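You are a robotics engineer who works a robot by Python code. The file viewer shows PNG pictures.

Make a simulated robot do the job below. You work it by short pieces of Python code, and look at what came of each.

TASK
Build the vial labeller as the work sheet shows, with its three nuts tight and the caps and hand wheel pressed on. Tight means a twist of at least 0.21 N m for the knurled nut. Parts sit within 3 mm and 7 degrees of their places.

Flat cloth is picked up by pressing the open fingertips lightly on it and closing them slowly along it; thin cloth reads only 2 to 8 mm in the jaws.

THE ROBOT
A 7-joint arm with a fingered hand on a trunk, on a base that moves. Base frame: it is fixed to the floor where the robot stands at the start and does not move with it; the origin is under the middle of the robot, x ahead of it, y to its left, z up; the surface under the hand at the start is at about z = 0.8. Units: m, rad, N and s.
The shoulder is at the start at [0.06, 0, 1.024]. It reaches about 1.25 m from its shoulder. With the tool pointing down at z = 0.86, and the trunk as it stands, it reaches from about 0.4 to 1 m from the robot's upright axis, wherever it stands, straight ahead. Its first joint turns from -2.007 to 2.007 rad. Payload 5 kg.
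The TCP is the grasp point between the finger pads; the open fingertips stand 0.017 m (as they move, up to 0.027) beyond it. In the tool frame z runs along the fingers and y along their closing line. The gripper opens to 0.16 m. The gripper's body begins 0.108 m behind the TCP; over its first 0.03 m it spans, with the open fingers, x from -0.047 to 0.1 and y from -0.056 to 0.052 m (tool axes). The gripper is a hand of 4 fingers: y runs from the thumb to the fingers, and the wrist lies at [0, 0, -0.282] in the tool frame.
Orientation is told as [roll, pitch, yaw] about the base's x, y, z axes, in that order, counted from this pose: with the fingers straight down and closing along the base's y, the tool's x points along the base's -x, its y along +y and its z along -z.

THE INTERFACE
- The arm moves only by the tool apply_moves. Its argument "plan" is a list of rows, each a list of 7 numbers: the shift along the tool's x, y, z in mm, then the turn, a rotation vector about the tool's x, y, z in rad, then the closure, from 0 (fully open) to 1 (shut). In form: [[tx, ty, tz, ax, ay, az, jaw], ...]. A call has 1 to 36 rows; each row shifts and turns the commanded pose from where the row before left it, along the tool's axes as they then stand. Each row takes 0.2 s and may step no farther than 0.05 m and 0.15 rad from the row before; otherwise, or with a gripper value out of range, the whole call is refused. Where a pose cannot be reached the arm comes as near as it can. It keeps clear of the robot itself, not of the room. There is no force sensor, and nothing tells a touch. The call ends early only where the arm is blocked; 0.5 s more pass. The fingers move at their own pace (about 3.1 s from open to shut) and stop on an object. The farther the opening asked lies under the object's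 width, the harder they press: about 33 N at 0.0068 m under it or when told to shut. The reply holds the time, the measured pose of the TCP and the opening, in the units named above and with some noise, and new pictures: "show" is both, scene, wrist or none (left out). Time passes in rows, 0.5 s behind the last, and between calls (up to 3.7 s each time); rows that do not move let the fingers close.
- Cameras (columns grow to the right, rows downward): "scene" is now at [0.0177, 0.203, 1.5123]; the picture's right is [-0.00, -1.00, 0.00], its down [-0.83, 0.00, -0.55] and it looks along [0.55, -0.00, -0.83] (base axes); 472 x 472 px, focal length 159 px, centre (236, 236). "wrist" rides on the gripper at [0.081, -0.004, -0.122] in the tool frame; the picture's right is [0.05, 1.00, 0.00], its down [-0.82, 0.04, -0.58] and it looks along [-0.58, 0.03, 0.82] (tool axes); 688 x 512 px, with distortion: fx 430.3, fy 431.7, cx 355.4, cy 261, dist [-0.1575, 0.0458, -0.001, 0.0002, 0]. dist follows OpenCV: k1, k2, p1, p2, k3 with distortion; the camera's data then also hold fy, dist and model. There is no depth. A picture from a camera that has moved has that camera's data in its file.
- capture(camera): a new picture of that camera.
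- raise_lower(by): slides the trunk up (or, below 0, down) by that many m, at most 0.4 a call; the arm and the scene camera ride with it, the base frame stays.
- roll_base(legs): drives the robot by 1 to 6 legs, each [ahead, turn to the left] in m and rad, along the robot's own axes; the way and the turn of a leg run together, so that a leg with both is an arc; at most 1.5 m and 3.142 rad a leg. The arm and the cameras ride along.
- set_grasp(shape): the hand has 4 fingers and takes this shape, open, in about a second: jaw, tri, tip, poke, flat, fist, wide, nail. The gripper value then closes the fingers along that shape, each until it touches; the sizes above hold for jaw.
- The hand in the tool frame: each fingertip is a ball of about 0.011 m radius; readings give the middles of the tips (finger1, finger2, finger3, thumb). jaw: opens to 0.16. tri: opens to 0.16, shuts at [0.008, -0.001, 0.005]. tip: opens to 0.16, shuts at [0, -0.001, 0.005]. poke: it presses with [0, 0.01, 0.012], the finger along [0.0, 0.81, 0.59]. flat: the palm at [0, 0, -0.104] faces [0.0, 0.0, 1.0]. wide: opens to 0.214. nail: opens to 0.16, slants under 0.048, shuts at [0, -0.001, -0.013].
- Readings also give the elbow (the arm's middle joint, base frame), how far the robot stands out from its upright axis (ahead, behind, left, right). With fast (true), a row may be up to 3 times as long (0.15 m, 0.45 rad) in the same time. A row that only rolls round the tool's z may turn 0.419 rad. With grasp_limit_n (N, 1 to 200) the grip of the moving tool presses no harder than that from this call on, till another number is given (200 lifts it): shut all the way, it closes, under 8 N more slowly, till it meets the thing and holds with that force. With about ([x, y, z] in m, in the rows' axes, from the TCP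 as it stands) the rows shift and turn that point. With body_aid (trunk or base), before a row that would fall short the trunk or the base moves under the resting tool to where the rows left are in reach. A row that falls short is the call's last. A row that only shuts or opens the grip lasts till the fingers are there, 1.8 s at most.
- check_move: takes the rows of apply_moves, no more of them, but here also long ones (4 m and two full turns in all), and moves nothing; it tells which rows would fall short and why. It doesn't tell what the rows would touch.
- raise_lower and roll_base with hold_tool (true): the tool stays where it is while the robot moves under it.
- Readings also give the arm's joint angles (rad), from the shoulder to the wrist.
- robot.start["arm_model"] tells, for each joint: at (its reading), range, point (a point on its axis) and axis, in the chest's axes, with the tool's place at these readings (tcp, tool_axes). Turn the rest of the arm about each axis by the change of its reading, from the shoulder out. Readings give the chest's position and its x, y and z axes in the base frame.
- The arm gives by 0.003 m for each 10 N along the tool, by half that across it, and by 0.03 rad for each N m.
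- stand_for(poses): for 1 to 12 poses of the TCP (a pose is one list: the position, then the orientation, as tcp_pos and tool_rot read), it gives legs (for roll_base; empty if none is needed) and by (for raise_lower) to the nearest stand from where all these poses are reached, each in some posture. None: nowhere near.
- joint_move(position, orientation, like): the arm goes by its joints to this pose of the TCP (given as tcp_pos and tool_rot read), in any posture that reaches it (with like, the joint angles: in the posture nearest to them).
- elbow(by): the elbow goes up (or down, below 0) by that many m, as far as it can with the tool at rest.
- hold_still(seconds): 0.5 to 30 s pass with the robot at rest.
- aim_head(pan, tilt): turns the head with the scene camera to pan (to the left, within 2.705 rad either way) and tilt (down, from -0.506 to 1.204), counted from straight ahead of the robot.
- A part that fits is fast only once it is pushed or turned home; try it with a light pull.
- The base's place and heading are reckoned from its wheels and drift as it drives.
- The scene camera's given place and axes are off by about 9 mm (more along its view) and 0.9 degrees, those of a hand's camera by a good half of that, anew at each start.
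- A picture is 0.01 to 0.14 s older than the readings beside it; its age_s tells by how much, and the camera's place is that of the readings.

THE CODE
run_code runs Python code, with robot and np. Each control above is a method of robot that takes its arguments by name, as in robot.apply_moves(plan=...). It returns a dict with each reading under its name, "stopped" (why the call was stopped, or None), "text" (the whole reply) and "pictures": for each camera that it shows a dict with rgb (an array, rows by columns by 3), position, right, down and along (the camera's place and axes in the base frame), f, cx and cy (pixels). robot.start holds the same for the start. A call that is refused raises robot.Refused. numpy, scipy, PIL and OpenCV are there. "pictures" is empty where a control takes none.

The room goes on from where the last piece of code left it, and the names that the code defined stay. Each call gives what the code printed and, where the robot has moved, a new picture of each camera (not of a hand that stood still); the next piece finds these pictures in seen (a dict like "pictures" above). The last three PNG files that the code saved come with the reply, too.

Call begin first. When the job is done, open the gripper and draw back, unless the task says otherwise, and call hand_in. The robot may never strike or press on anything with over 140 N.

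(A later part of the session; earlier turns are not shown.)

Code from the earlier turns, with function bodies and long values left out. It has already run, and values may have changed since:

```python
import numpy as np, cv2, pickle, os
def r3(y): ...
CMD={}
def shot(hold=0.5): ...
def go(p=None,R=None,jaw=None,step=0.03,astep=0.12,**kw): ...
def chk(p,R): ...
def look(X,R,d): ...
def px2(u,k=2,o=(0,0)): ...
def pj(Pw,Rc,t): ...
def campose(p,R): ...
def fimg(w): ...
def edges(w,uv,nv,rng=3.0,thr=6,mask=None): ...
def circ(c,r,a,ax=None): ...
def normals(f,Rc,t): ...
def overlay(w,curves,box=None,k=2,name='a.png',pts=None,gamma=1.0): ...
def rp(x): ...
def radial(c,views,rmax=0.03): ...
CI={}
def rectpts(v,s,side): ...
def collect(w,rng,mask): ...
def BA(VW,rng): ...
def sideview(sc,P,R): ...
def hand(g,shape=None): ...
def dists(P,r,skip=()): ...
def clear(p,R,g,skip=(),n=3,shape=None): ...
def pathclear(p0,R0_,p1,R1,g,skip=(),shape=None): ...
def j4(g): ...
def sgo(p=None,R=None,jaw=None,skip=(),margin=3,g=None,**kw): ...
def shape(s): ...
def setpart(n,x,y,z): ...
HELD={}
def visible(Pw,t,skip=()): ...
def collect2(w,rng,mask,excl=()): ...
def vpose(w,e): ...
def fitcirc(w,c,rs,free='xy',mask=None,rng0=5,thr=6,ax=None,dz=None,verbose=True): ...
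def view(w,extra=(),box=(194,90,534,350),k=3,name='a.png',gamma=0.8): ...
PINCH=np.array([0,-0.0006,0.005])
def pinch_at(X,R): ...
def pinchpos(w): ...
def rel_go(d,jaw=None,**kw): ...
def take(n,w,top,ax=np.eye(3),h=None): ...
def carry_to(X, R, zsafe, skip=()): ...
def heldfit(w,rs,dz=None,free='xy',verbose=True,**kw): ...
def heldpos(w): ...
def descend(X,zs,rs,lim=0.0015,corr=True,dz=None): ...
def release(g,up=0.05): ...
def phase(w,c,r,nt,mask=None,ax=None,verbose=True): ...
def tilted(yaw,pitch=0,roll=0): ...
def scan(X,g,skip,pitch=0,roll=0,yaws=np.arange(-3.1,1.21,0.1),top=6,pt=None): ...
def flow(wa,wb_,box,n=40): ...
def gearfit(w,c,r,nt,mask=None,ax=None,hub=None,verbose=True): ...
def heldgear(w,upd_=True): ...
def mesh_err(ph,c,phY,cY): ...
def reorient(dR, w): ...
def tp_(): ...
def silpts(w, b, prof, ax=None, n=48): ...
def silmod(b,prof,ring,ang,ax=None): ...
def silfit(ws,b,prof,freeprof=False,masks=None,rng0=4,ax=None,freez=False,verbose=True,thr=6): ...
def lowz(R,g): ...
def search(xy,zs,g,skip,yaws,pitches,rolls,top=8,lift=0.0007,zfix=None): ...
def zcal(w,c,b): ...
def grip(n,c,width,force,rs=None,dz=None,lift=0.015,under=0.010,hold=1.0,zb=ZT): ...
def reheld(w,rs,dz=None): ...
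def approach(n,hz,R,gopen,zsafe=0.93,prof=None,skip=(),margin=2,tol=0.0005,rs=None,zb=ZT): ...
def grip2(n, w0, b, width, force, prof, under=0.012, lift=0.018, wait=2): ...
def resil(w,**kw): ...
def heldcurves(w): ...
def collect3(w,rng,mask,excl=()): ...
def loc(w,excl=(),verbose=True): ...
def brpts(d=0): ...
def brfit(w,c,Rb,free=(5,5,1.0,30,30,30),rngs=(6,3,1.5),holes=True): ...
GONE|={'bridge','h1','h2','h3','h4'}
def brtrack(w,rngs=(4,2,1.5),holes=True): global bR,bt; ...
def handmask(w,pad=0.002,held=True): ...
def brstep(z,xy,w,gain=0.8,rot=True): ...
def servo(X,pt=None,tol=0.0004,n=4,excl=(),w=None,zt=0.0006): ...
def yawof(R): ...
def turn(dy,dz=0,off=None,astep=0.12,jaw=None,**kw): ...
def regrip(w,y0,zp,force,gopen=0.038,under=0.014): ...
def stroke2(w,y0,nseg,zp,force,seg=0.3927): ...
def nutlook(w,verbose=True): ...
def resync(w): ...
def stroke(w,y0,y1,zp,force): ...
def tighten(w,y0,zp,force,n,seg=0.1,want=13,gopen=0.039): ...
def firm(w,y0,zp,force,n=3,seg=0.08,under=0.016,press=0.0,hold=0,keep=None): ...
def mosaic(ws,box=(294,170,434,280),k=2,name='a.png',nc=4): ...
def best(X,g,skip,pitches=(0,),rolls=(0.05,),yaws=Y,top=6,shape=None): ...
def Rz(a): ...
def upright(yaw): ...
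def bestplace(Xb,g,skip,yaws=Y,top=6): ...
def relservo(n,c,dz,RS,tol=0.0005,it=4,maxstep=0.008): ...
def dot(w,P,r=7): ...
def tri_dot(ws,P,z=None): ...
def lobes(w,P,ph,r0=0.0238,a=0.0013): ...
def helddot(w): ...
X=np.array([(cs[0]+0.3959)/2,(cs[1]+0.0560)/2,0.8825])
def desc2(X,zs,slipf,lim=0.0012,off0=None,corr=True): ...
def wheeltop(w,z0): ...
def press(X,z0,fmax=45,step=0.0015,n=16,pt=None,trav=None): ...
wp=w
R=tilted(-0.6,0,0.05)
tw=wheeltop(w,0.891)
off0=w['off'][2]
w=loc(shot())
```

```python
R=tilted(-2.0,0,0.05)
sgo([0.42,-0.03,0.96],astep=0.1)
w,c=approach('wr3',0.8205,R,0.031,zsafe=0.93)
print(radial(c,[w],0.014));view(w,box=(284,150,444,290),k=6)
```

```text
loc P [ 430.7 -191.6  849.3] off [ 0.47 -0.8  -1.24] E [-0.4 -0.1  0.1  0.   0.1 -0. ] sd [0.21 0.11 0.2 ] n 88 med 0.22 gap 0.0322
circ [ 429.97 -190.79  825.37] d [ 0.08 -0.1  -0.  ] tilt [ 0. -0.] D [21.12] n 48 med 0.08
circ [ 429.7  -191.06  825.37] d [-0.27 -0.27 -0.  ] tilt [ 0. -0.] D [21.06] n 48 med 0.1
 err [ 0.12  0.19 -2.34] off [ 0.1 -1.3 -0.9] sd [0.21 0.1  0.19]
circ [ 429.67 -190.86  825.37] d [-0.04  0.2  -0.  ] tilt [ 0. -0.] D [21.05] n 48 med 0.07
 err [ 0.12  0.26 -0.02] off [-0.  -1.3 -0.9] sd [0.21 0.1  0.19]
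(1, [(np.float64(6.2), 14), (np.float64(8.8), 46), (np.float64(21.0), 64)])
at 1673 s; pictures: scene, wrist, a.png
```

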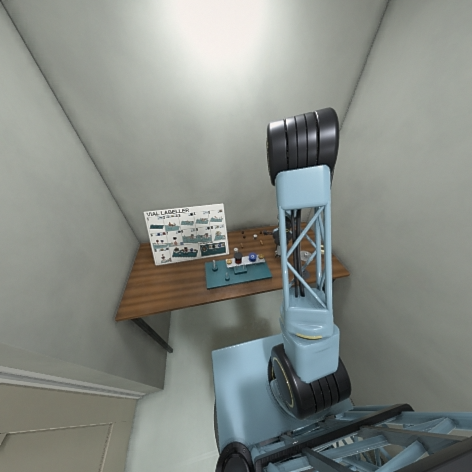

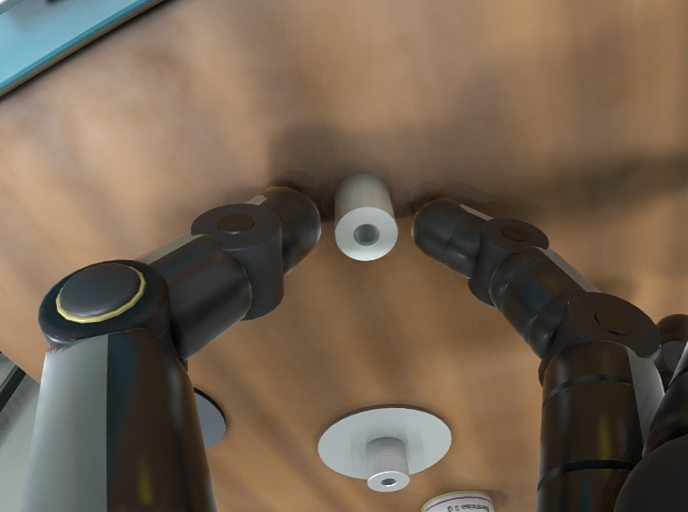

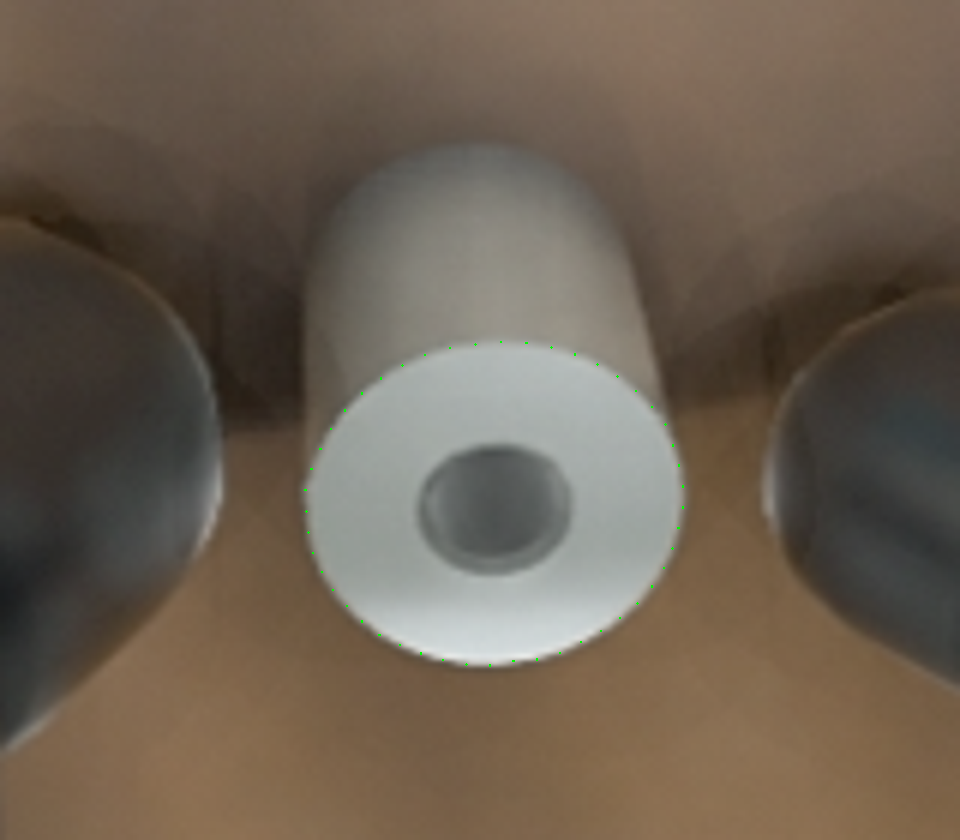

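```python
RW=[0.0044,0.0105]
w=grip('wr3',c,0.021,7,rs=RW,under=0.012,hold=0.8,lift=0.02)
bestplace([*CI['gR'][:2],0.8395],0.029,('gR',),np.arange(-3,1.4,0.05),8)
```

```text
loc P [ 429.9 -191.   825.7] off [ 0.05 -0.97 -0.7 ] E [-0.3 -0.3  0.3 -0.1  0.1 -0.1] sd [0.22 0.13 0.2 ] n 68 med 0.36 gap 0.0156
tips [[30.0, 99.1, 3.1], [0.8, 17.1, 6.3], [-30.4, 99.2, 2.7], [-0.2, -20.9, 4.2]]
circ [ 429.5  -190.99  825.37] d [-0.17 -0.13  0.  ] tilt [-0.  0.] D [ 8.76 21.15] n 74 med 0.09
held bottom in tool [-0.35 -1.77 26.16]
loc P [ 429.5 -191.7  845.1] off [-0.37 -1.72 -1.3 ] E [ 0.3 -0.7 -0.6  0.2 -0.1  0.5] sd [0.22 0.11 0.22] n 86 med 0.34 gap 0.0156
circ [ 429.13 -191.77  844.77] d [ 0.05 -0.03  0.  ] tilt [-0.  0.] D [ 8.72 21.13] n 74 med 0.11
   ([(5.7, 'bridge', 'tnail'), (6.1, 'block', 'tnail')], 0.85)
   ([(5.6, 'bridge', 'tnail'), (5.8, 'block', 'tnail')], 0.9)
   ([(5.5, 'bridge', 'tnail'), (5.9, 'block', 'tnail')], 1.0)
   ([(5.5, 'bridge', 'tnail'), (5.9, 'block', 'tnail')], 0.95)
   ([(4.5, 'wheel', 'thumb2'), (5.5, 'bridge', 'tnail')], 1.05)
   ([(2.5, 'wheel', 'thumb2'), (5.5, 'bridge', 'tnail')], 1.1)
   ([(2.4, 'gM', 'finger'), (3.4, 'gL', 'spareD')], 0.45)
   ([(2.2, 'gL', 'spareD'), (5.9, 'bridge', 'tnail')], 0.8)
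at 1677 s; pictures: scene, wrist, a.png
```

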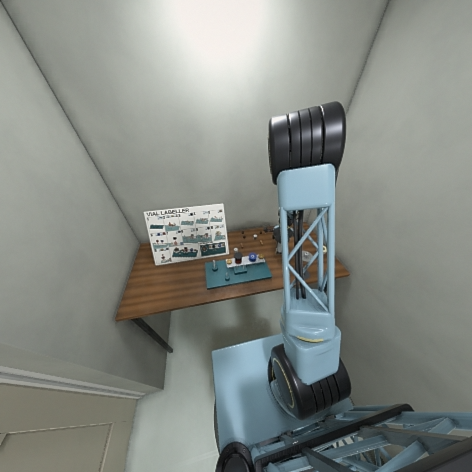

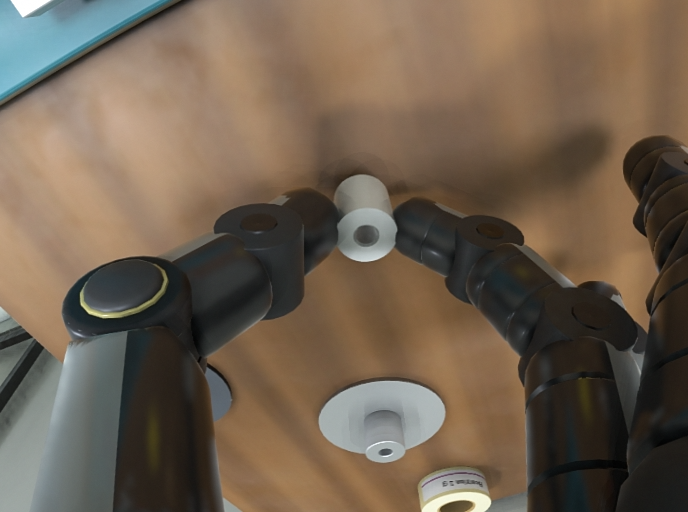

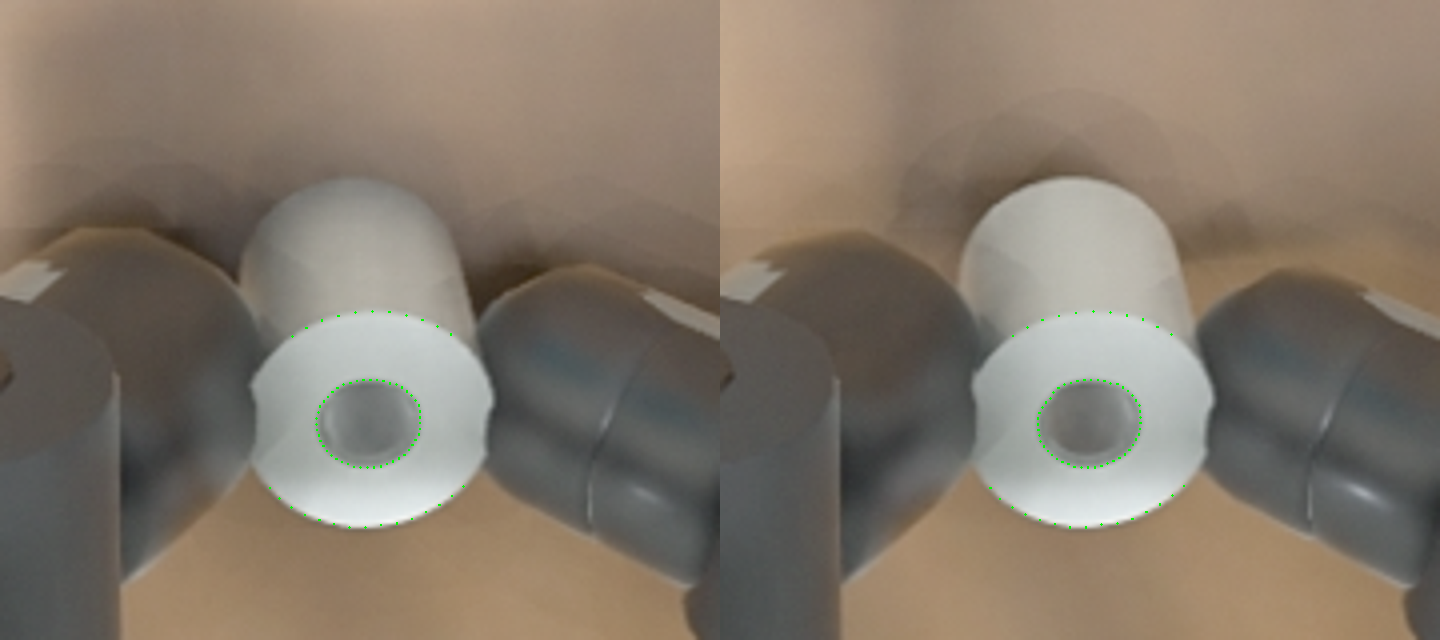

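```python
def carry2(Xb,yaw,via,zs=0.915):
    zb=(CMD['p']+CMD['R']@HELD['t'])[2]
    if zb<zs: sgo(CMD['p']+[0,0,zs-zb],step=0.02,skip=('table',),margin=1)
    y0=yawof(CMD['R'])
    if y0>1.6: y0-=2*np.pi
    n=max(1,int(np.ceil(abs(yaw-y0)/1.5)));p0=CMD['p']+CMD['R']@HELD['t'];v=np.r_[via,zs]
    for k in range(1,n+1):
        R=upright(y0+(yaw-y0)*k/n);q=p0+(v-p0)*k/n;sgo(q-R@HELD['t'],R,step=0.025,astep=0.1)
    sgo(np.r_[Xb[:2],zs]-R@HELD['t'],R,step=0.02)
    if Xb[2]<zs: sgo(np.array(Xb)-R@HELD['t'],R,step=0.012)
resync(w)
carry2([*CI['gR'][:2],0.900],0.92,[0.37,-0.03])
w=loc(shot());print(w['roff'],w['q']);reheld(w,RW)
cs,_=fitcirc(w,CI['gR'][:3],list(CI['gR'][3:]),rng0=3);view(w)
for z in (0.88,0.87,0.86,0.85,0.8395):
    H=dict(HELD);HELD.clear();print(z,clear(np.r_[CI['gR'][:2],z]-CMD['R']@H['t'],CMD['R'],0.029,('gR',),3));HELD.update(H)
```

```text
loc P [342.5  38.7 926.1] off [ 0.5   1.44 -0.15] E [ 1.  -0.  -0.2 -0.5 -0.6  0.6] sd [0.15 0.17 0.19] n 129 med 0.34 gap 0.0155
[-0.0046 -0.0039  0.0015] [-0.037  0.15   0.033  2.231  0.03   0.801 -2.438]
circ [342.85  38.71 925.72] d [-0.05  0.1  -0.  ] tilt [-0. -0.] D [ 8.65 20.95] n 67 med 0.12
circ [342.75  37.37 874.36] d [0.35 0.2  0.  ] tilt [ 0. -0.] D [3.58] n 44 med 0.18
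0.88 [(13.2, 'wheel', 'thumb'), (27.1, 'gM', 'fnail'), (29.8, 'gL', 'spareD')]
0.87 [(11.2, 'wheel', 'thumb'), (21.6, 'gM', 'finger'), (22.8, 'gL', 'spareD')]
0.86 [(10.4, 'wheel', 'thumb'), (17.6, 'gL', 'spareD'), (17.6, 'gM', 'finger')]
0.85 [(9.7, 'wheel', 'thumb2'), (15.3, 'gL', 'spareD'), (16.0, 'block', 'tnail')]
0.8395 [(5.5, 'bridge', 'tnail'), (5.9, 'block', 'tnail'), (9.7, 'wheel', 'thumb2')]
at 1687 s; pictures: scene, wrist, a.png
```

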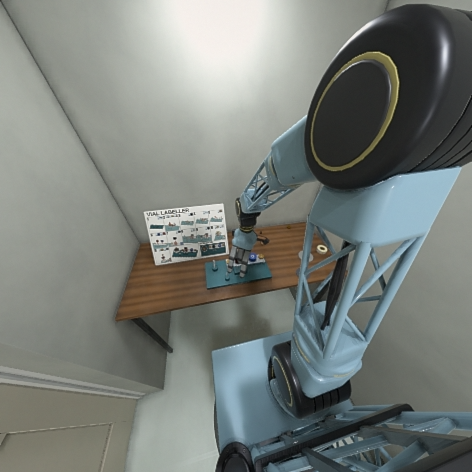

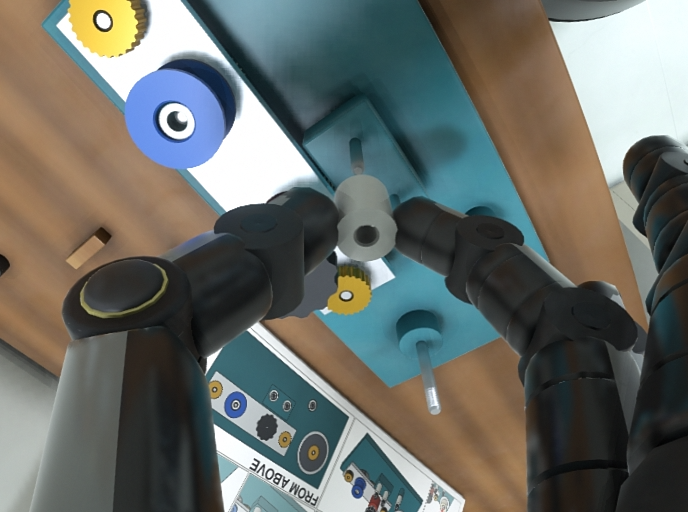

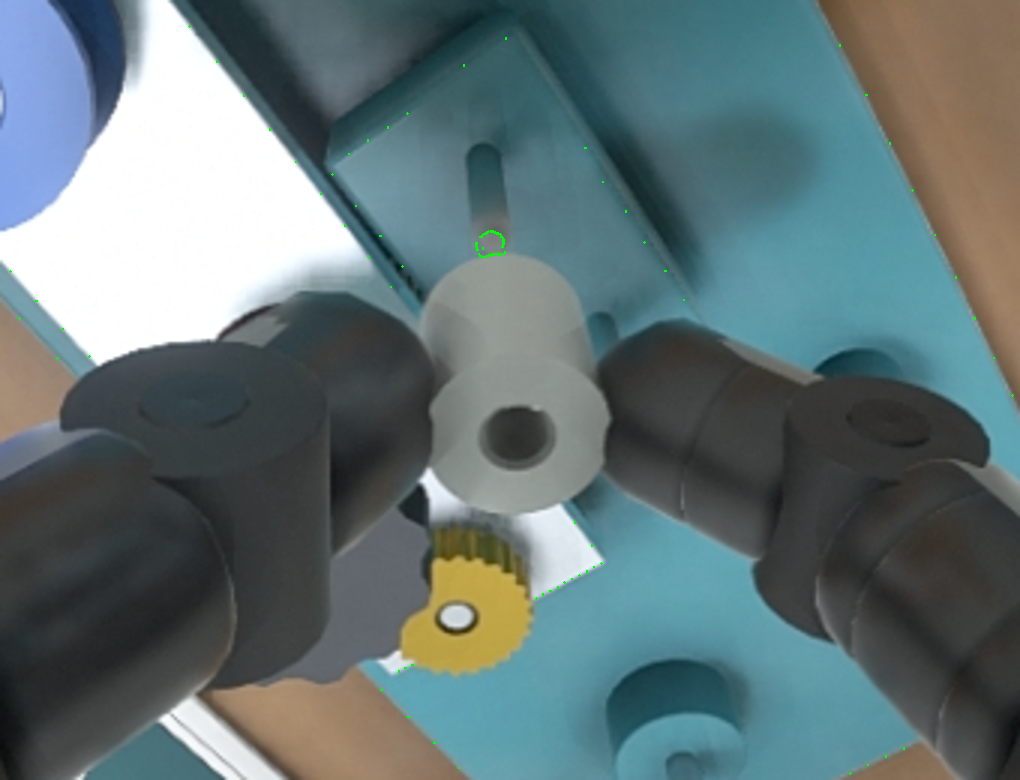

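```python
def put_roller(n,pin,w,zseat=0.8395):
    X=np.r_[CI[pin][:2],0.8775]
    rel_go(X-heldpos(w),step=0.008);GONE.add(pin)
    w=servo(X,HELD['t'],n=3)
    w=descend(X,[0.874,0.871,0.866,0.858,0.850,0.844,0.841],RW);view(w,name='b.png')
    if heldpos(w)[2]>0.8425: raise RuntimeError('stopped early')
    w=descend(X,[zseat-0.0003],None)
    w=release(0.029,0.06);setpart(n,X[0],X[1],zseat)
    w=loc(shot());resync(w);c,_=fitcirc(w,[X[0],X[1],zseat+0.026],[0.0105]);print('top by zcal',zcal(w,c,np.r_[X[:2],0]));view(w);return w
w=put_roller('wr3','gR',w)
```

```text
servo err [-1.33 -0.57 -0.14]
 servo err [ 0.51  0.01 -0.05]
 servo err [ 0.53 -0.03 -0.  ]
 servo err [-0.58  0.21  0.22]
 z 874.0 bottom [  0.14   0.14 873.89] lag -0.11 slip [ 0.04 -0.01 -0.  ] gap 0.0155
 z 871.0 bottom [  0.17   0.3  870.87] lag -0.23 slip [ 0.04 -0.01 -0.  ] gap 0.0155
 z 866.0 bottom [  0.41   0.1  865.86] lag -0.38 slip [ 0.02 -0.01 -0.  ] gap 0.0155
 z 858.0 bottom [ -0.14  -0.49 858.88] lag 0.5 slip [ 0.03 -0.    0.  ] gap 0.0155
 z 850.0 bottom [ -0.28  -0.27 848.89] lag -0.61 slip [-0.09  0.04  0.  ] gap 0.0155
 z 844.0 bottom [ -0.02  -0.24 844.39] lag -0.22 slip [ 0.09 -0.02 -0.  ] gap 0.0155
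 z 841.0 bottom [  0.3    0.66 840.2 ] lag -1.02 slip [ 0.12 -0.04 -0.  ] gap 0.0155
 z 839.2 bottom [  0.18  -0.52 839.76] lag 0.56 gap 0.0155
tips [[30.0, 125.0, -15.0], [0.0, 26.0, 7.0], [-30.0, 125.0, -15.0], [-0.0, -28.0, 4.0]] 0.0272
loc P [341.9  37.7 926.6] off [1.65 2.23 0.05] E [ 0.9  0.6 -0.  -0.  -0.5  0.9] sd [0.15 0.2  0.18] n 136 med 0.42 gap 0.0272
circ [342.59  36.58 865.5 ] d [ 0.18 -0.6   0.  ] tilt [ 0. -0.] D [21.02] n 48 med 0.09
top by zcal [0.3428 0.037  0.8644]
at 1709 s; pictures: scene, wrist, b.png, a.png
```

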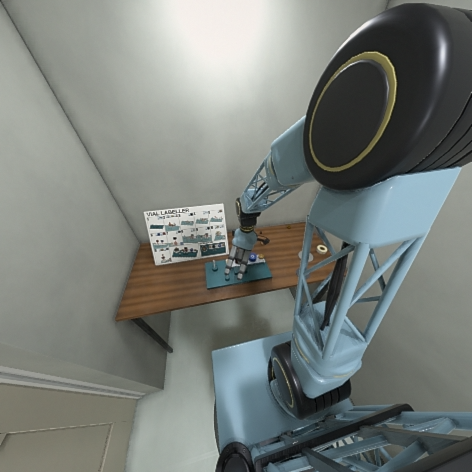

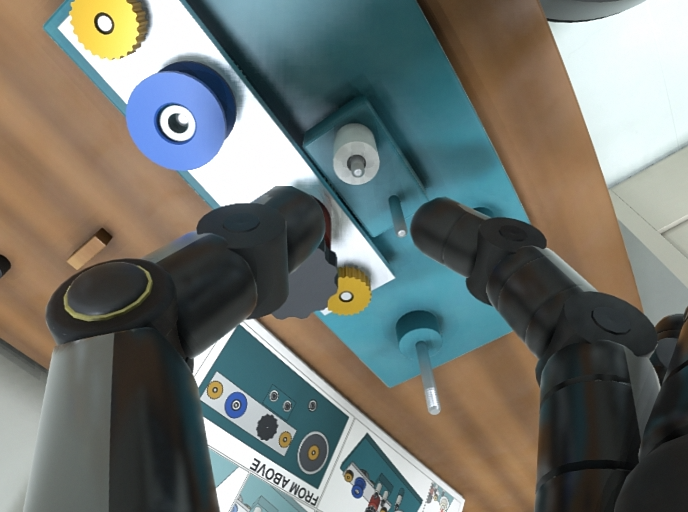

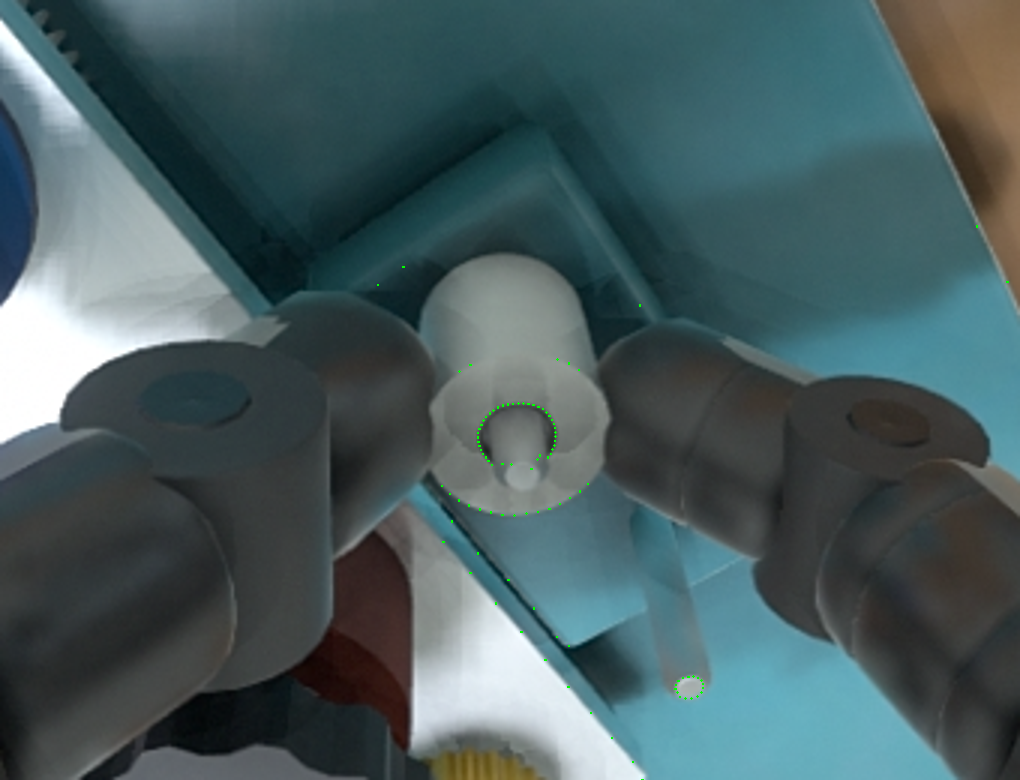

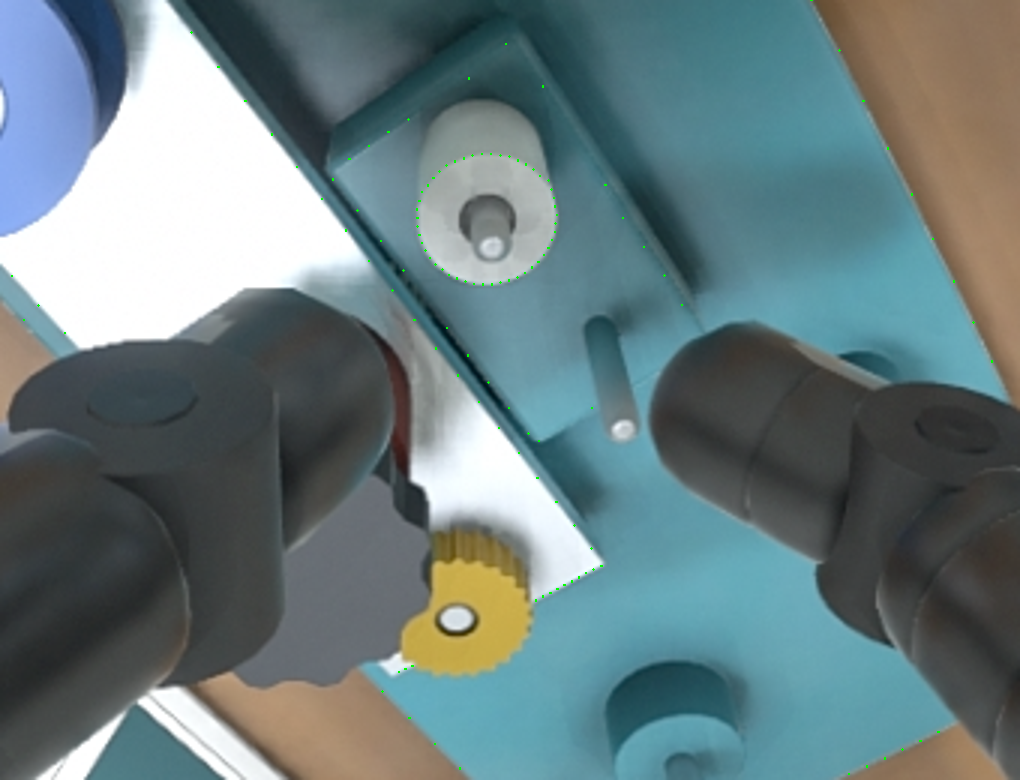

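```python
o=best([*CI['wr2'][:2],0.8205],0.031,('wr2','table'),pitches=(0,-0.1),yaws=np.arange(-3.3,1.01,0.1),top=10)
o=best([*CI['gM'][:2],0.860],0.029,('gM','block'),pitches=(0,-0.1),yaws=np.arange(-3.3,1.3,0.05),top=8)
```

```text
((15.8, 'cap3', 'spareD'), -2.9, 0, 0.05)
   ((15.1, 'st2', 'spareD'), 1.0, -0.1, 0.05)
   ((14.6, 'cap3', 'spareD'), -2.7, 0, 0.05)
   ((14.5, 'cap2', 'spareD'), -0.2, 0, 0.05)
   ((14.3, 'st2', 'spareD'), -0.2, -0.1, 0.05)
   ((14.2, 'cap3', 'spareD'), -2.8, 0, 0.05)
   ((13.7, 'st2', 'spareM'), 1.0, 0, 0.05)
   ((13.4, 'wallB', 'cam'), -3.0, 0, 0.05)
   ((12.8, 'wallB', 'spare'), -2.6, 0, 0.05)
   ((12.0, 'wallB', 'cam'), -2.7, -0.1, 0.05)
   ((6.7, 'wr3', 'thumb'), -0.9, -0.1, 0.05)
   ((6.7, 'nut3', 'finger'), -0.9, 0, 0.05)
   ((6.5, 'nut3', 'finger'), -0.95, -0.1, 0.05)
   ((6.4, 'nut3', 'finger'), -0.95, 0, 0.05)
   ((6.2, 'nut3', 'finger'), -1.0, 0, 0.05)
   ((6.2, 'nut3', 'finger'), -1.0, -0.1, 0.05)
   ((6.1, 'nut3', 'finger'), -1.05, 0, 0.05)
   ((6.1, 'nut3', 'finger'), -1.05, -0.1, 0.05)
at 1709 s; pictures: none, as the robot has not moved
```

```python
R=tilted(-0.2,-0.03,0.05)
sgo([0.40,-0.03,0.96],tilted(0.3,0,0.05),astep=0.1)
w,c=approach('wr2',0.8205,R,0.031,zsafe=0.93)
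w=grip('wr2',c,0.021,7,rs=RW,under=0.012,hold=0.5,lift=0.025)
```

```text
loc P [ 591.2 -103.8  849.9] off [-1.57 -0.94 -0.61] E [-0.1  0.1 -0.   0.   0.   0. ] sd [0.28 0.21 0.41] n 18 med 0.09 gap 0.0281
circ [ 592.75 -103.4   825.51] d [-0.09 -0.12 -0.  ] tilt [0. 0.] D [21.05] n 46 med 0.08
circ [ 592.78 -103.53  825.51] d [ 0.03 -0.13 -0.  ] tilt [0. 0.] D [21.08] n 48 med 0.1
 err [-0.4  -0.23 -1.55] off [-1.1 -0.8 -1.1] sd [0.28 0.22 0.34]
circ [ 592.83 -103.26  825.51] d [ 0.05  0.26 -0.  ] tilt [0. 0.] D [21.06] n 47 med 0.09
 err [-0.65 -0.22 -0.18] off [-0.5 -0.4 -0.9] sd [0.24 0.2  0.34]
circ [ 592.66 -102.78  825.51] d [-0.17  0.48  0.  ] tilt [0. 0.] D [21.21] n 48 med 0.09
 err [ 1.    0.45 -0.86] off [-1.8 -0.4 -0. ] sd [0.37 0.29 0.39]
circ [ 592.79 -103.29  825.51] d [ 0.13 -0.51 -0.  ] tilt [0. 0.] D [21.03] n 48 med 0.1
 err [-0.22 -0.57  1.66] off [-1.3 -0.3 -1.7] sd [0.23 0.19 0.32]
loc P [ 592.9 -102.4  823.7] off [-1.32 -0.29 -1.85] E [ 0.2  0.   0.1  0.  -0.  -0. ] sd [0.29 0.24 0.39] n 12 med 0.11 gap 0.0167
tips [[30.4, 102.8, 2.2], [0.8, 17.8, 6.3], [-29.7, 103.6, 0.3], [0.4, -21.9, 4.0]]
circ [ 593.21 -102.96  825.51] d [0.43 0.32 0.  ] tilt [ 0. -0.] D [ 8.83 21.12] n 73 med 0.12
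held bottom in tool [ 0.14 -1.72 24.13]
loc P [ 593.  -102.9  849.3] off [-1.23 -0.8  -1.19] E [-0.3  0.2 -0.1  0.   0.1  0.1] sd [0.28 0.21 0.41] n 20 med 0.13 gap 0.0167
circ [ 593.4  -103.5   851.17] d [ 0.09 -0.03  0.  ] tilt [ 0. -0.] D [ 8.69 21.1 ] n 74 med 0.13
at 1723 s; pictures: scene, wrist, a.png
```

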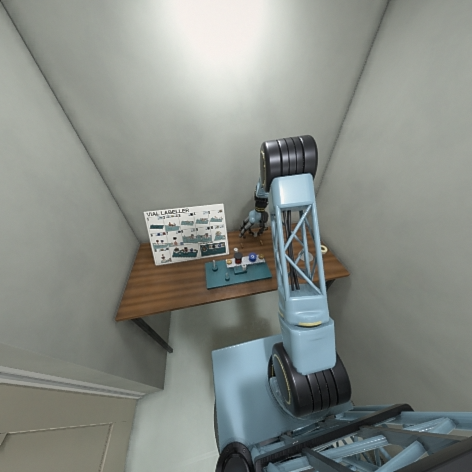

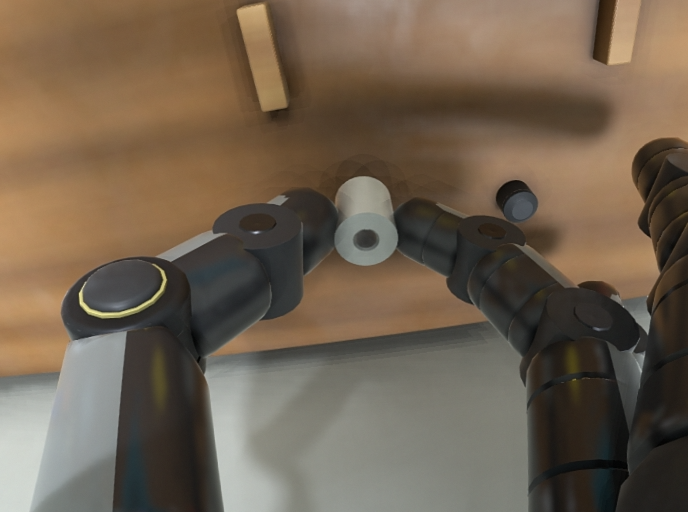

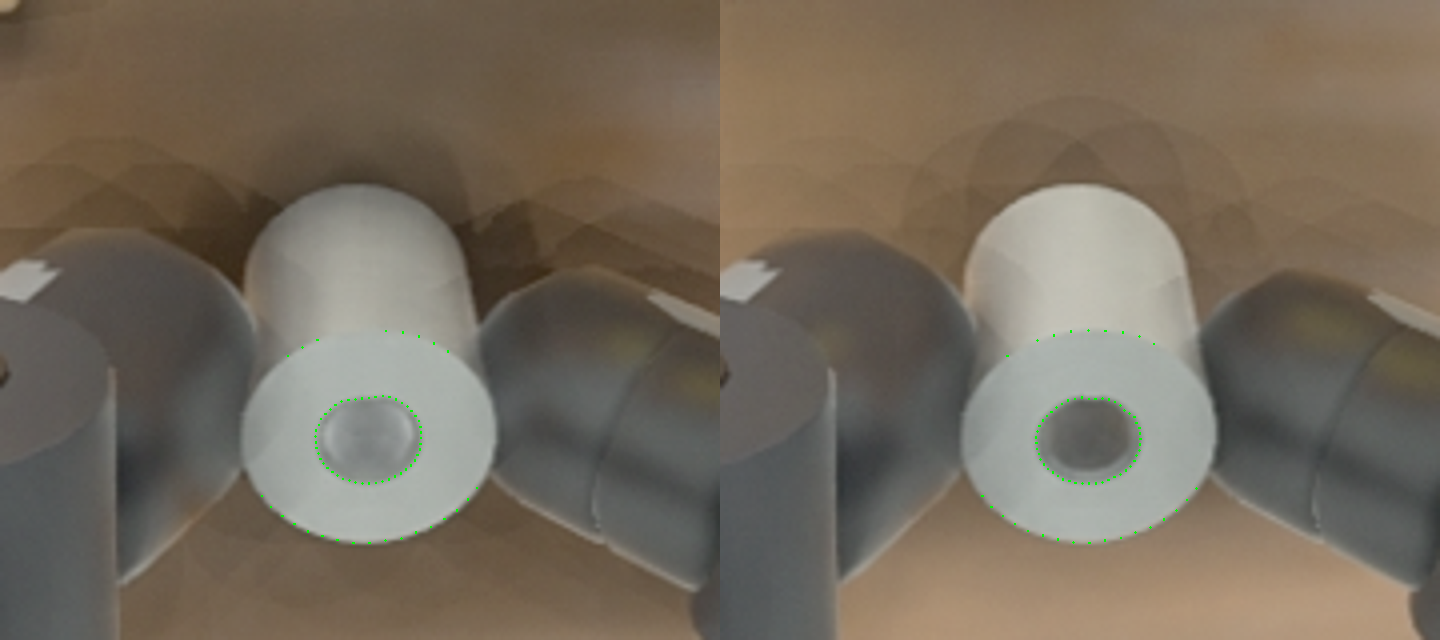

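```python
def downclear(xy,zs,g,skip):
    H=dict(HELD);HELD.clear()
    try:
        for z in zs: print(z,clear(np.r_[xy[:2],z]-CMD['R']@H['t'],CMD['R'],g,skip,3))
    finally: HELD.update(H)
bestplace([*CI['gM'][:2],0.8395],0.029,('gM','block'),np.arange(-1.4,-0.5,0.05),5)
carry2([*CI['gM'][:2],0.900],-0.92,[0.38,0.02])
w=loc(shot());print(w['roff'],w['q']);reheld(w,RW);view(w)
downclear(CI['gM'],(0.88,0.87,0.86,0.85,0.8395),0.029,('gM',))
```

```text
([(5.8, 'wr3', 'thumb'), (6.1, 'nut3', 'finger')], -0.85)
   ([(5.6, 'nut3', 'finger'), (6.8, 'bridge', 'fnail')], -0.9)
   ([(5.3, 'nut3', 'finger'), (6.6, 'bridge', 'fnail')], -0.95)
   ([(5.1, 'nut3', 'finger'), (6.6, 'bridge', 'fnail')], -1.0)
   ([(5.1, 'nut3', 'finger'), (5.8, 'wheel', 'finger2')], -1.1)
loc P [342.6  75.7 924.2] off [-0.15 -0.01 -0.03] E [ 0.5 -0.5 -0.3 -0.7  0.   0.7] sd [0.14 0.11 0.21] n 128 med 0.39 gap 0.0158
[-0.0002 -0.0004 -0.0061] [-0.442  0.122 -0.297  2.279  0.063  0.691 -0.538]
circ [343.09  75.52 925.98] d [ 0.63  0.45 -0.  ] tilt [0. 0.] D [ 8.63 20.96] n 71 med 0.13
0.88 [(14.4, 'wheel', 'finger'), (18.5, 'sp', 'spareD'), (23.9, 'wr3', 'tnail')]
0.87 [(12.6, 'wheel', 'finger'), (17.1, 'sp', 'spareD'), (17.4, 'wr3', 'tnail')]
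0.86 [(11.8, 'wr3', 'thumb'), (12.5, 'wheel', 'finger'), (15.6, 'sp', 'spareM')]
0.85 [(8.0, 'wr3', 'thumb'), (12.5, 'wheel', 'finger'), (14.3, 'nut3', 'finger')]
0.8395 [(5.8, 'nut3', 'finger'), (6.3, 'block', 'fnail'), (6.9, 'bridge', 'fnail')]
at 1729 s; pictures: scene, wrist, a.png
```

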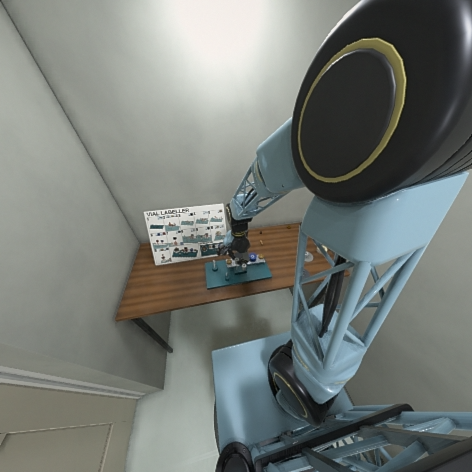

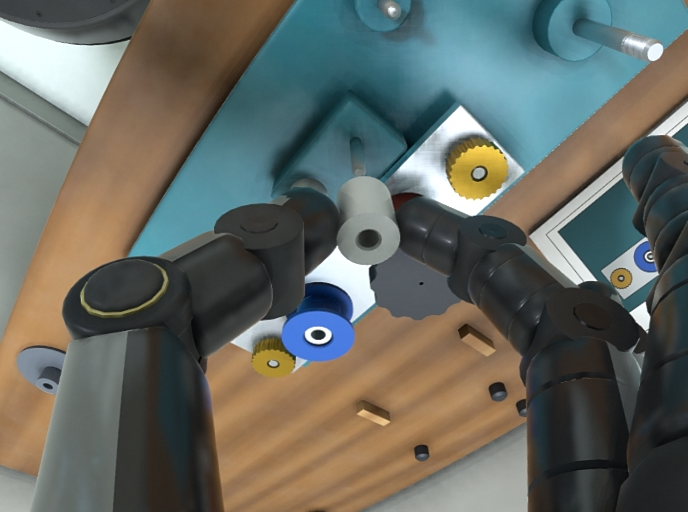

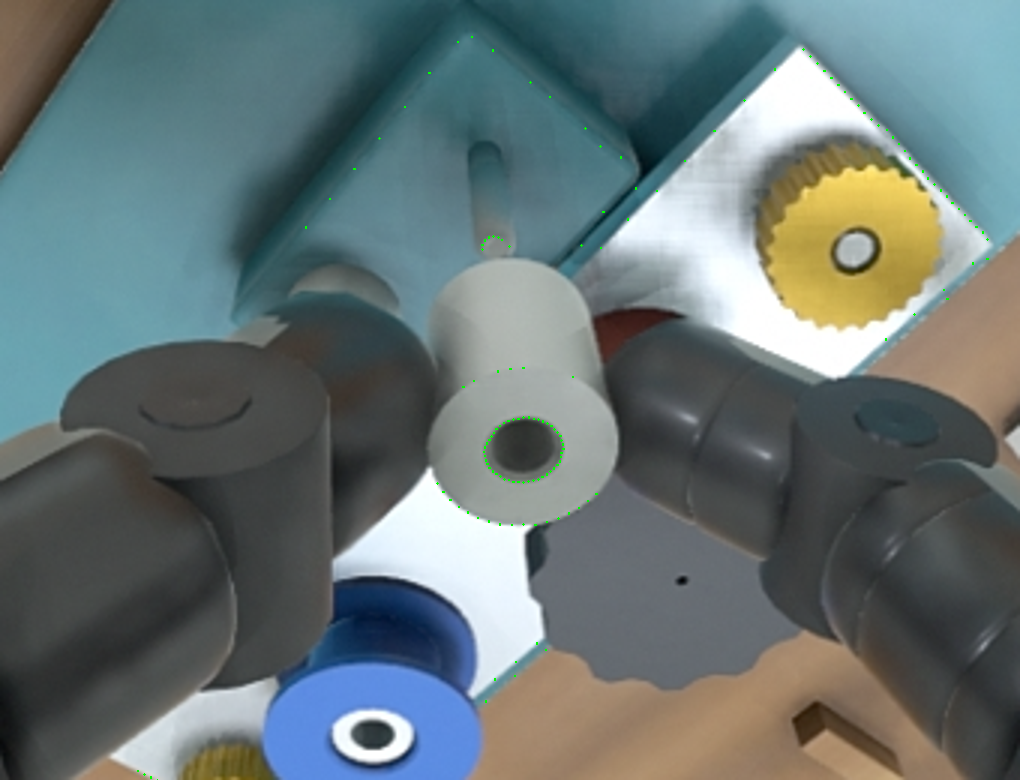

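```python
w=put_roller('wr2','gM',w)
o=best([*CI['wr1'][:2],0.8205],0.031,('wr1','table'),pitches=(0,0.1,0.2,-0.1,-0.2),yaws=np.arange(-3.3,1.31,0.05),top=12)
o=best([*CI['gL'][:2],0.860],0.029,('gL','bossG'),pitches=(0,0.1),yaws=np.arange(-3.3,1.3,0.1),top=8)
```

```text
servo err [ 0.04 -0.52  0.5 ]
 servo err [ 0.05 -0.53  0.42]
 servo err [ 0.27  0.27 -0.67]
 servo err [ 0.26 -0.   -0.16]
 z 874.0 bottom [  0.37   0.03 873.55] lag -0.45 slip [-0.02  0.02  0.  ] gap 0.0158
 z 871.0 bottom [ -0.08  -0.52 871.19] lag -0.26 slip [-0.08  0.05  0.  ] gap 0.0157
 z 866.0 bottom [  0.32  -0.1  866.28] lag 0.02 slip [0.03 0.11 0.01] gap 0.0156
 z 858.0 bottom [  1.1    0.21 858.24] lag 0.25 slip [-0.01  0.11  0.01] gap 0.0156
 z 850.0 bottom [ -0.63   0.58 849.83] lag 0.08 slip [-0.56  0.37  0.03] gap 0.0156
 z 844.0 bottom [ -0.71   0.05 843.83] lag -0.09 slip [-0.37  0.5   0.03] gap 0.0154
 z 841.0 bottom [ -0.7    0.22 841.59] lag 0.5 slip [-0.16  0.38  0.02] gap 0.0154
 z 839.2 bottom [ -0.22   0.2  839.05] lag -0.15 gap 0.0154
tips [[30.0, 122.0, -13.0], [-0.0, 25.0, 5.0], [-29.0, 125.0, -15.0], [0.0, -28.0, 4.0]] 0.0288
loc P [342.3  74.9 922.3] off [-0.77  0.42 -0.57] E [-0.4  0.3 -0.9 -0.7  0.4  1. ] sd [0.13 0.11 0.2 ] n 138 med 0.38 gap 0.0288
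circ [342.22  75.5  865.5 ] d [-0.4   0.42  0.  ] tilt [ 0. -0.] D [21.04] n 48 med 0.08
top by zcal [0.3426 0.0751 0.8642]
   ((14.7, 'wheel', 'thumb2'), -2.2, 0.1, 0.05)
   ((13.9, 'wheel', 'thumb2'), -2.1, 0, 0.05)
   ((13.9, 'st2', 'finger'), -2.25, 0.1, 0.05)
   ((12.9, 'st2', 'finger'), -2.3, 0.1, 0.05)
   ((12.5, 'wheel', 'thumb3'), -2.25, 0.2, 0.05)
   ((12.4, 'st2', 'finger'), -2.3, 0.2, 0.05)
   ((12.2, 'wheel', 'thumb2'), -2.15, 0.1, 0.05)
   ((11.6, 'st2', 'finger'), -2.35, 0.2, 0.05)
   ((11.4, 'wheel', 'thumb2'), -2.05, 0, 0.05)
   ((10.8, 'sheet', 'cam'), -2.15, 0, 0.05)
   ((10.7, 'st2', 'finger'), -2.4, 0.2, 0.05)
   ((10.5, 'sheet', 'cam'), -2.35, 0.1, 0.05)
   ((21.3, 'wr2', 'thumb'), 1.2, 0.1, 0.05)
   ((20.8, 'wr2', 'thumb2'), -0.2, 0, 0.05)
   ((19.8, 'wr2', 'thumb2'), 1.2, 0, 0.05)
   ((18.0, 'wr2', 'thumb2'), 1.1, 0.1, 0.05)
   ((17.4, 'wr2', 'thumb2'), -0.1, 0, 0.05)
   ((16.7, 'sp', 'spareD'), -0.2, 0.1, 0.05)
   ((16.4, 'wr2', 'thumb2'), 1.1, 0, 0.05)
   ((15.7, 'wr2', 'thumb2'), -0.1, 0.1, 0.05)
at 1751 s; pictures: scene, wrist, b.png, a.png
```

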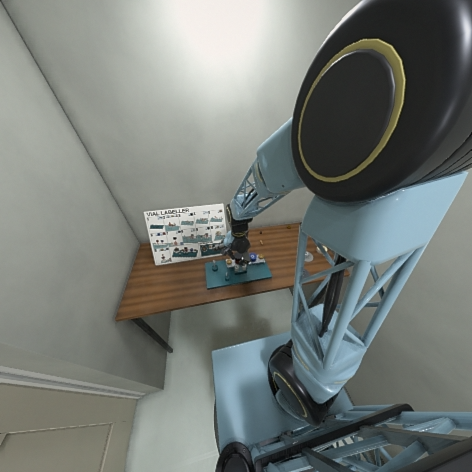

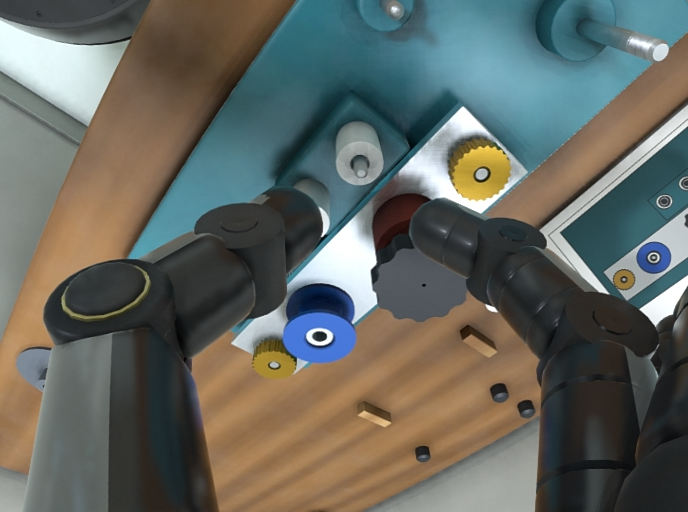

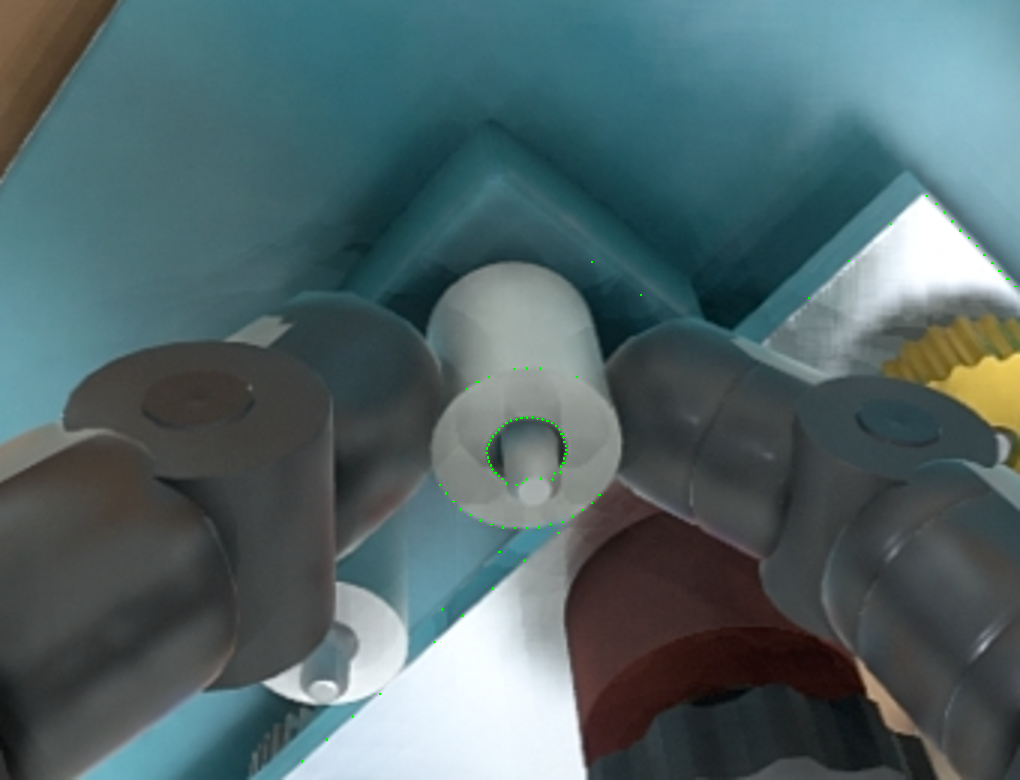

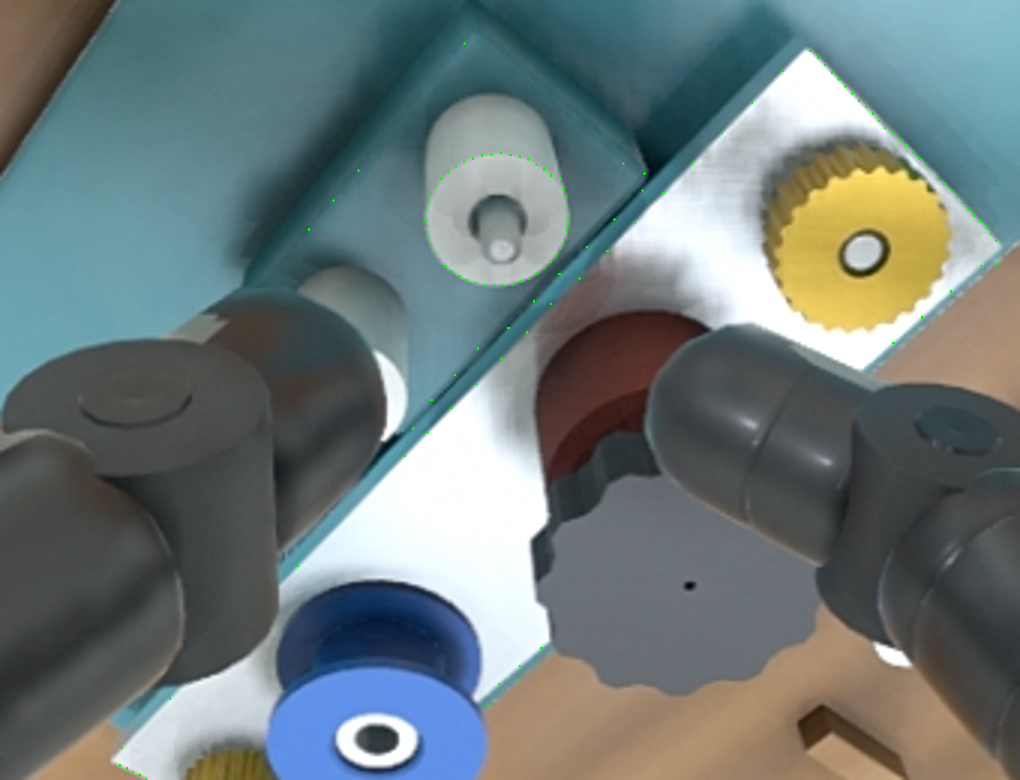

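```python
R=tilted(-2.2,0.1,0.05)
sgo([0.42,0.0,0.96],tilted(-1.6,0,0.05),astep=0.1)
w,c=approach('wr1',0.8205,R,0.031,zsafe=0.93)
w=grip('wr1',c,0.021,7,rs=RW,under=0.012,hold=0.5,lift=0.025)
```

```text
loc P [498.5  48.  850.4] off [ 0.22  1.07 -0.09] E [ 1.1  0.3 -0.2 -0.1 -0.1  0.1] sd [0.15 0.12 0.21] n 71 med 0.22 gap 0.0304
circ [498.77  47.93 825.59] d [ 0.49  0.43 -0.  ] tilt [ 0. -0.] D [21.09] n 48 med 0.1
circ [498.52  48.18 825.59] d [-0.25  0.25 -0.  ] tilt [ 0. -0.] D [20.98] n 48 med 0.07
 err [-0.02  0.65 -1.69] off [-0.   0.7 -0.4] sd [0.26 0.14 0.36]
circ [498.35  48.36 825.59] d [-0.17  0.18 -0.  ] tilt [ 0. -0.] D [20.93] n 48 med 0.09
 err [-0.08  0.64  0.14] off [-0.1  0.4 -0.5] sd [0.26 0.14 0.37]
circ [498.75  47.79 825.59] d [ 0.4  -0.57 -0.  ] tilt [ 0. -0.] D [21.05] n 48 med 0.09
 err [ 0.46 -1.02 -0.65] off [-0.2  0.9  0.1] sd [0.2  0.14 0.27]
circ [498.56  47.11 825.59] d [-0.19 -0.68 -0.  ] tilt [ 0. -0.] D [20.98] n 48 med 0.08
 err [-0.26  0.28  0.02] off [-0.  -0.2  0.1] sd [0.22 0.4  0.3 ]
loc P [499.2  47.3 825.4] off [ 0.37  0.87 -0.  ] E [ 0.8 -0.1 -0.5 -0.  -0.1  0. ] sd [0.2  0.13 0.28] n 44 med 0.25 gap 0.0146
tips [[29.5, 106.0, -0.4], [-0.4, 17.5, 6.4], [-30.1, 102.3, 1.1], [0.4, -21.4, 4.1]]
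circ [499.33  47.7  825.59] d [0.77 0.6  0.  ] tilt [-0. -0.] D [ 8.83 21.01] n 73 med 0.09
held bottom in tool [-2.22 -1.28 25.76]
loc P [498.8  46.9 850.8] off [-0.01  0.48  0.41] E [0.5 0.9 0.2 0.2 0.1 0.2] sd [0.15 0.13 0.21] n 76 med 0.33 gap 0.0145
circ [498.98  47.39 851.  ] d [0.03 0.09 0.  ] tilt [-0. -0.] D [ 8.81 21.01] n 67 med 0.08
at 1764 s; pictures: scene, wrist, a.png
```

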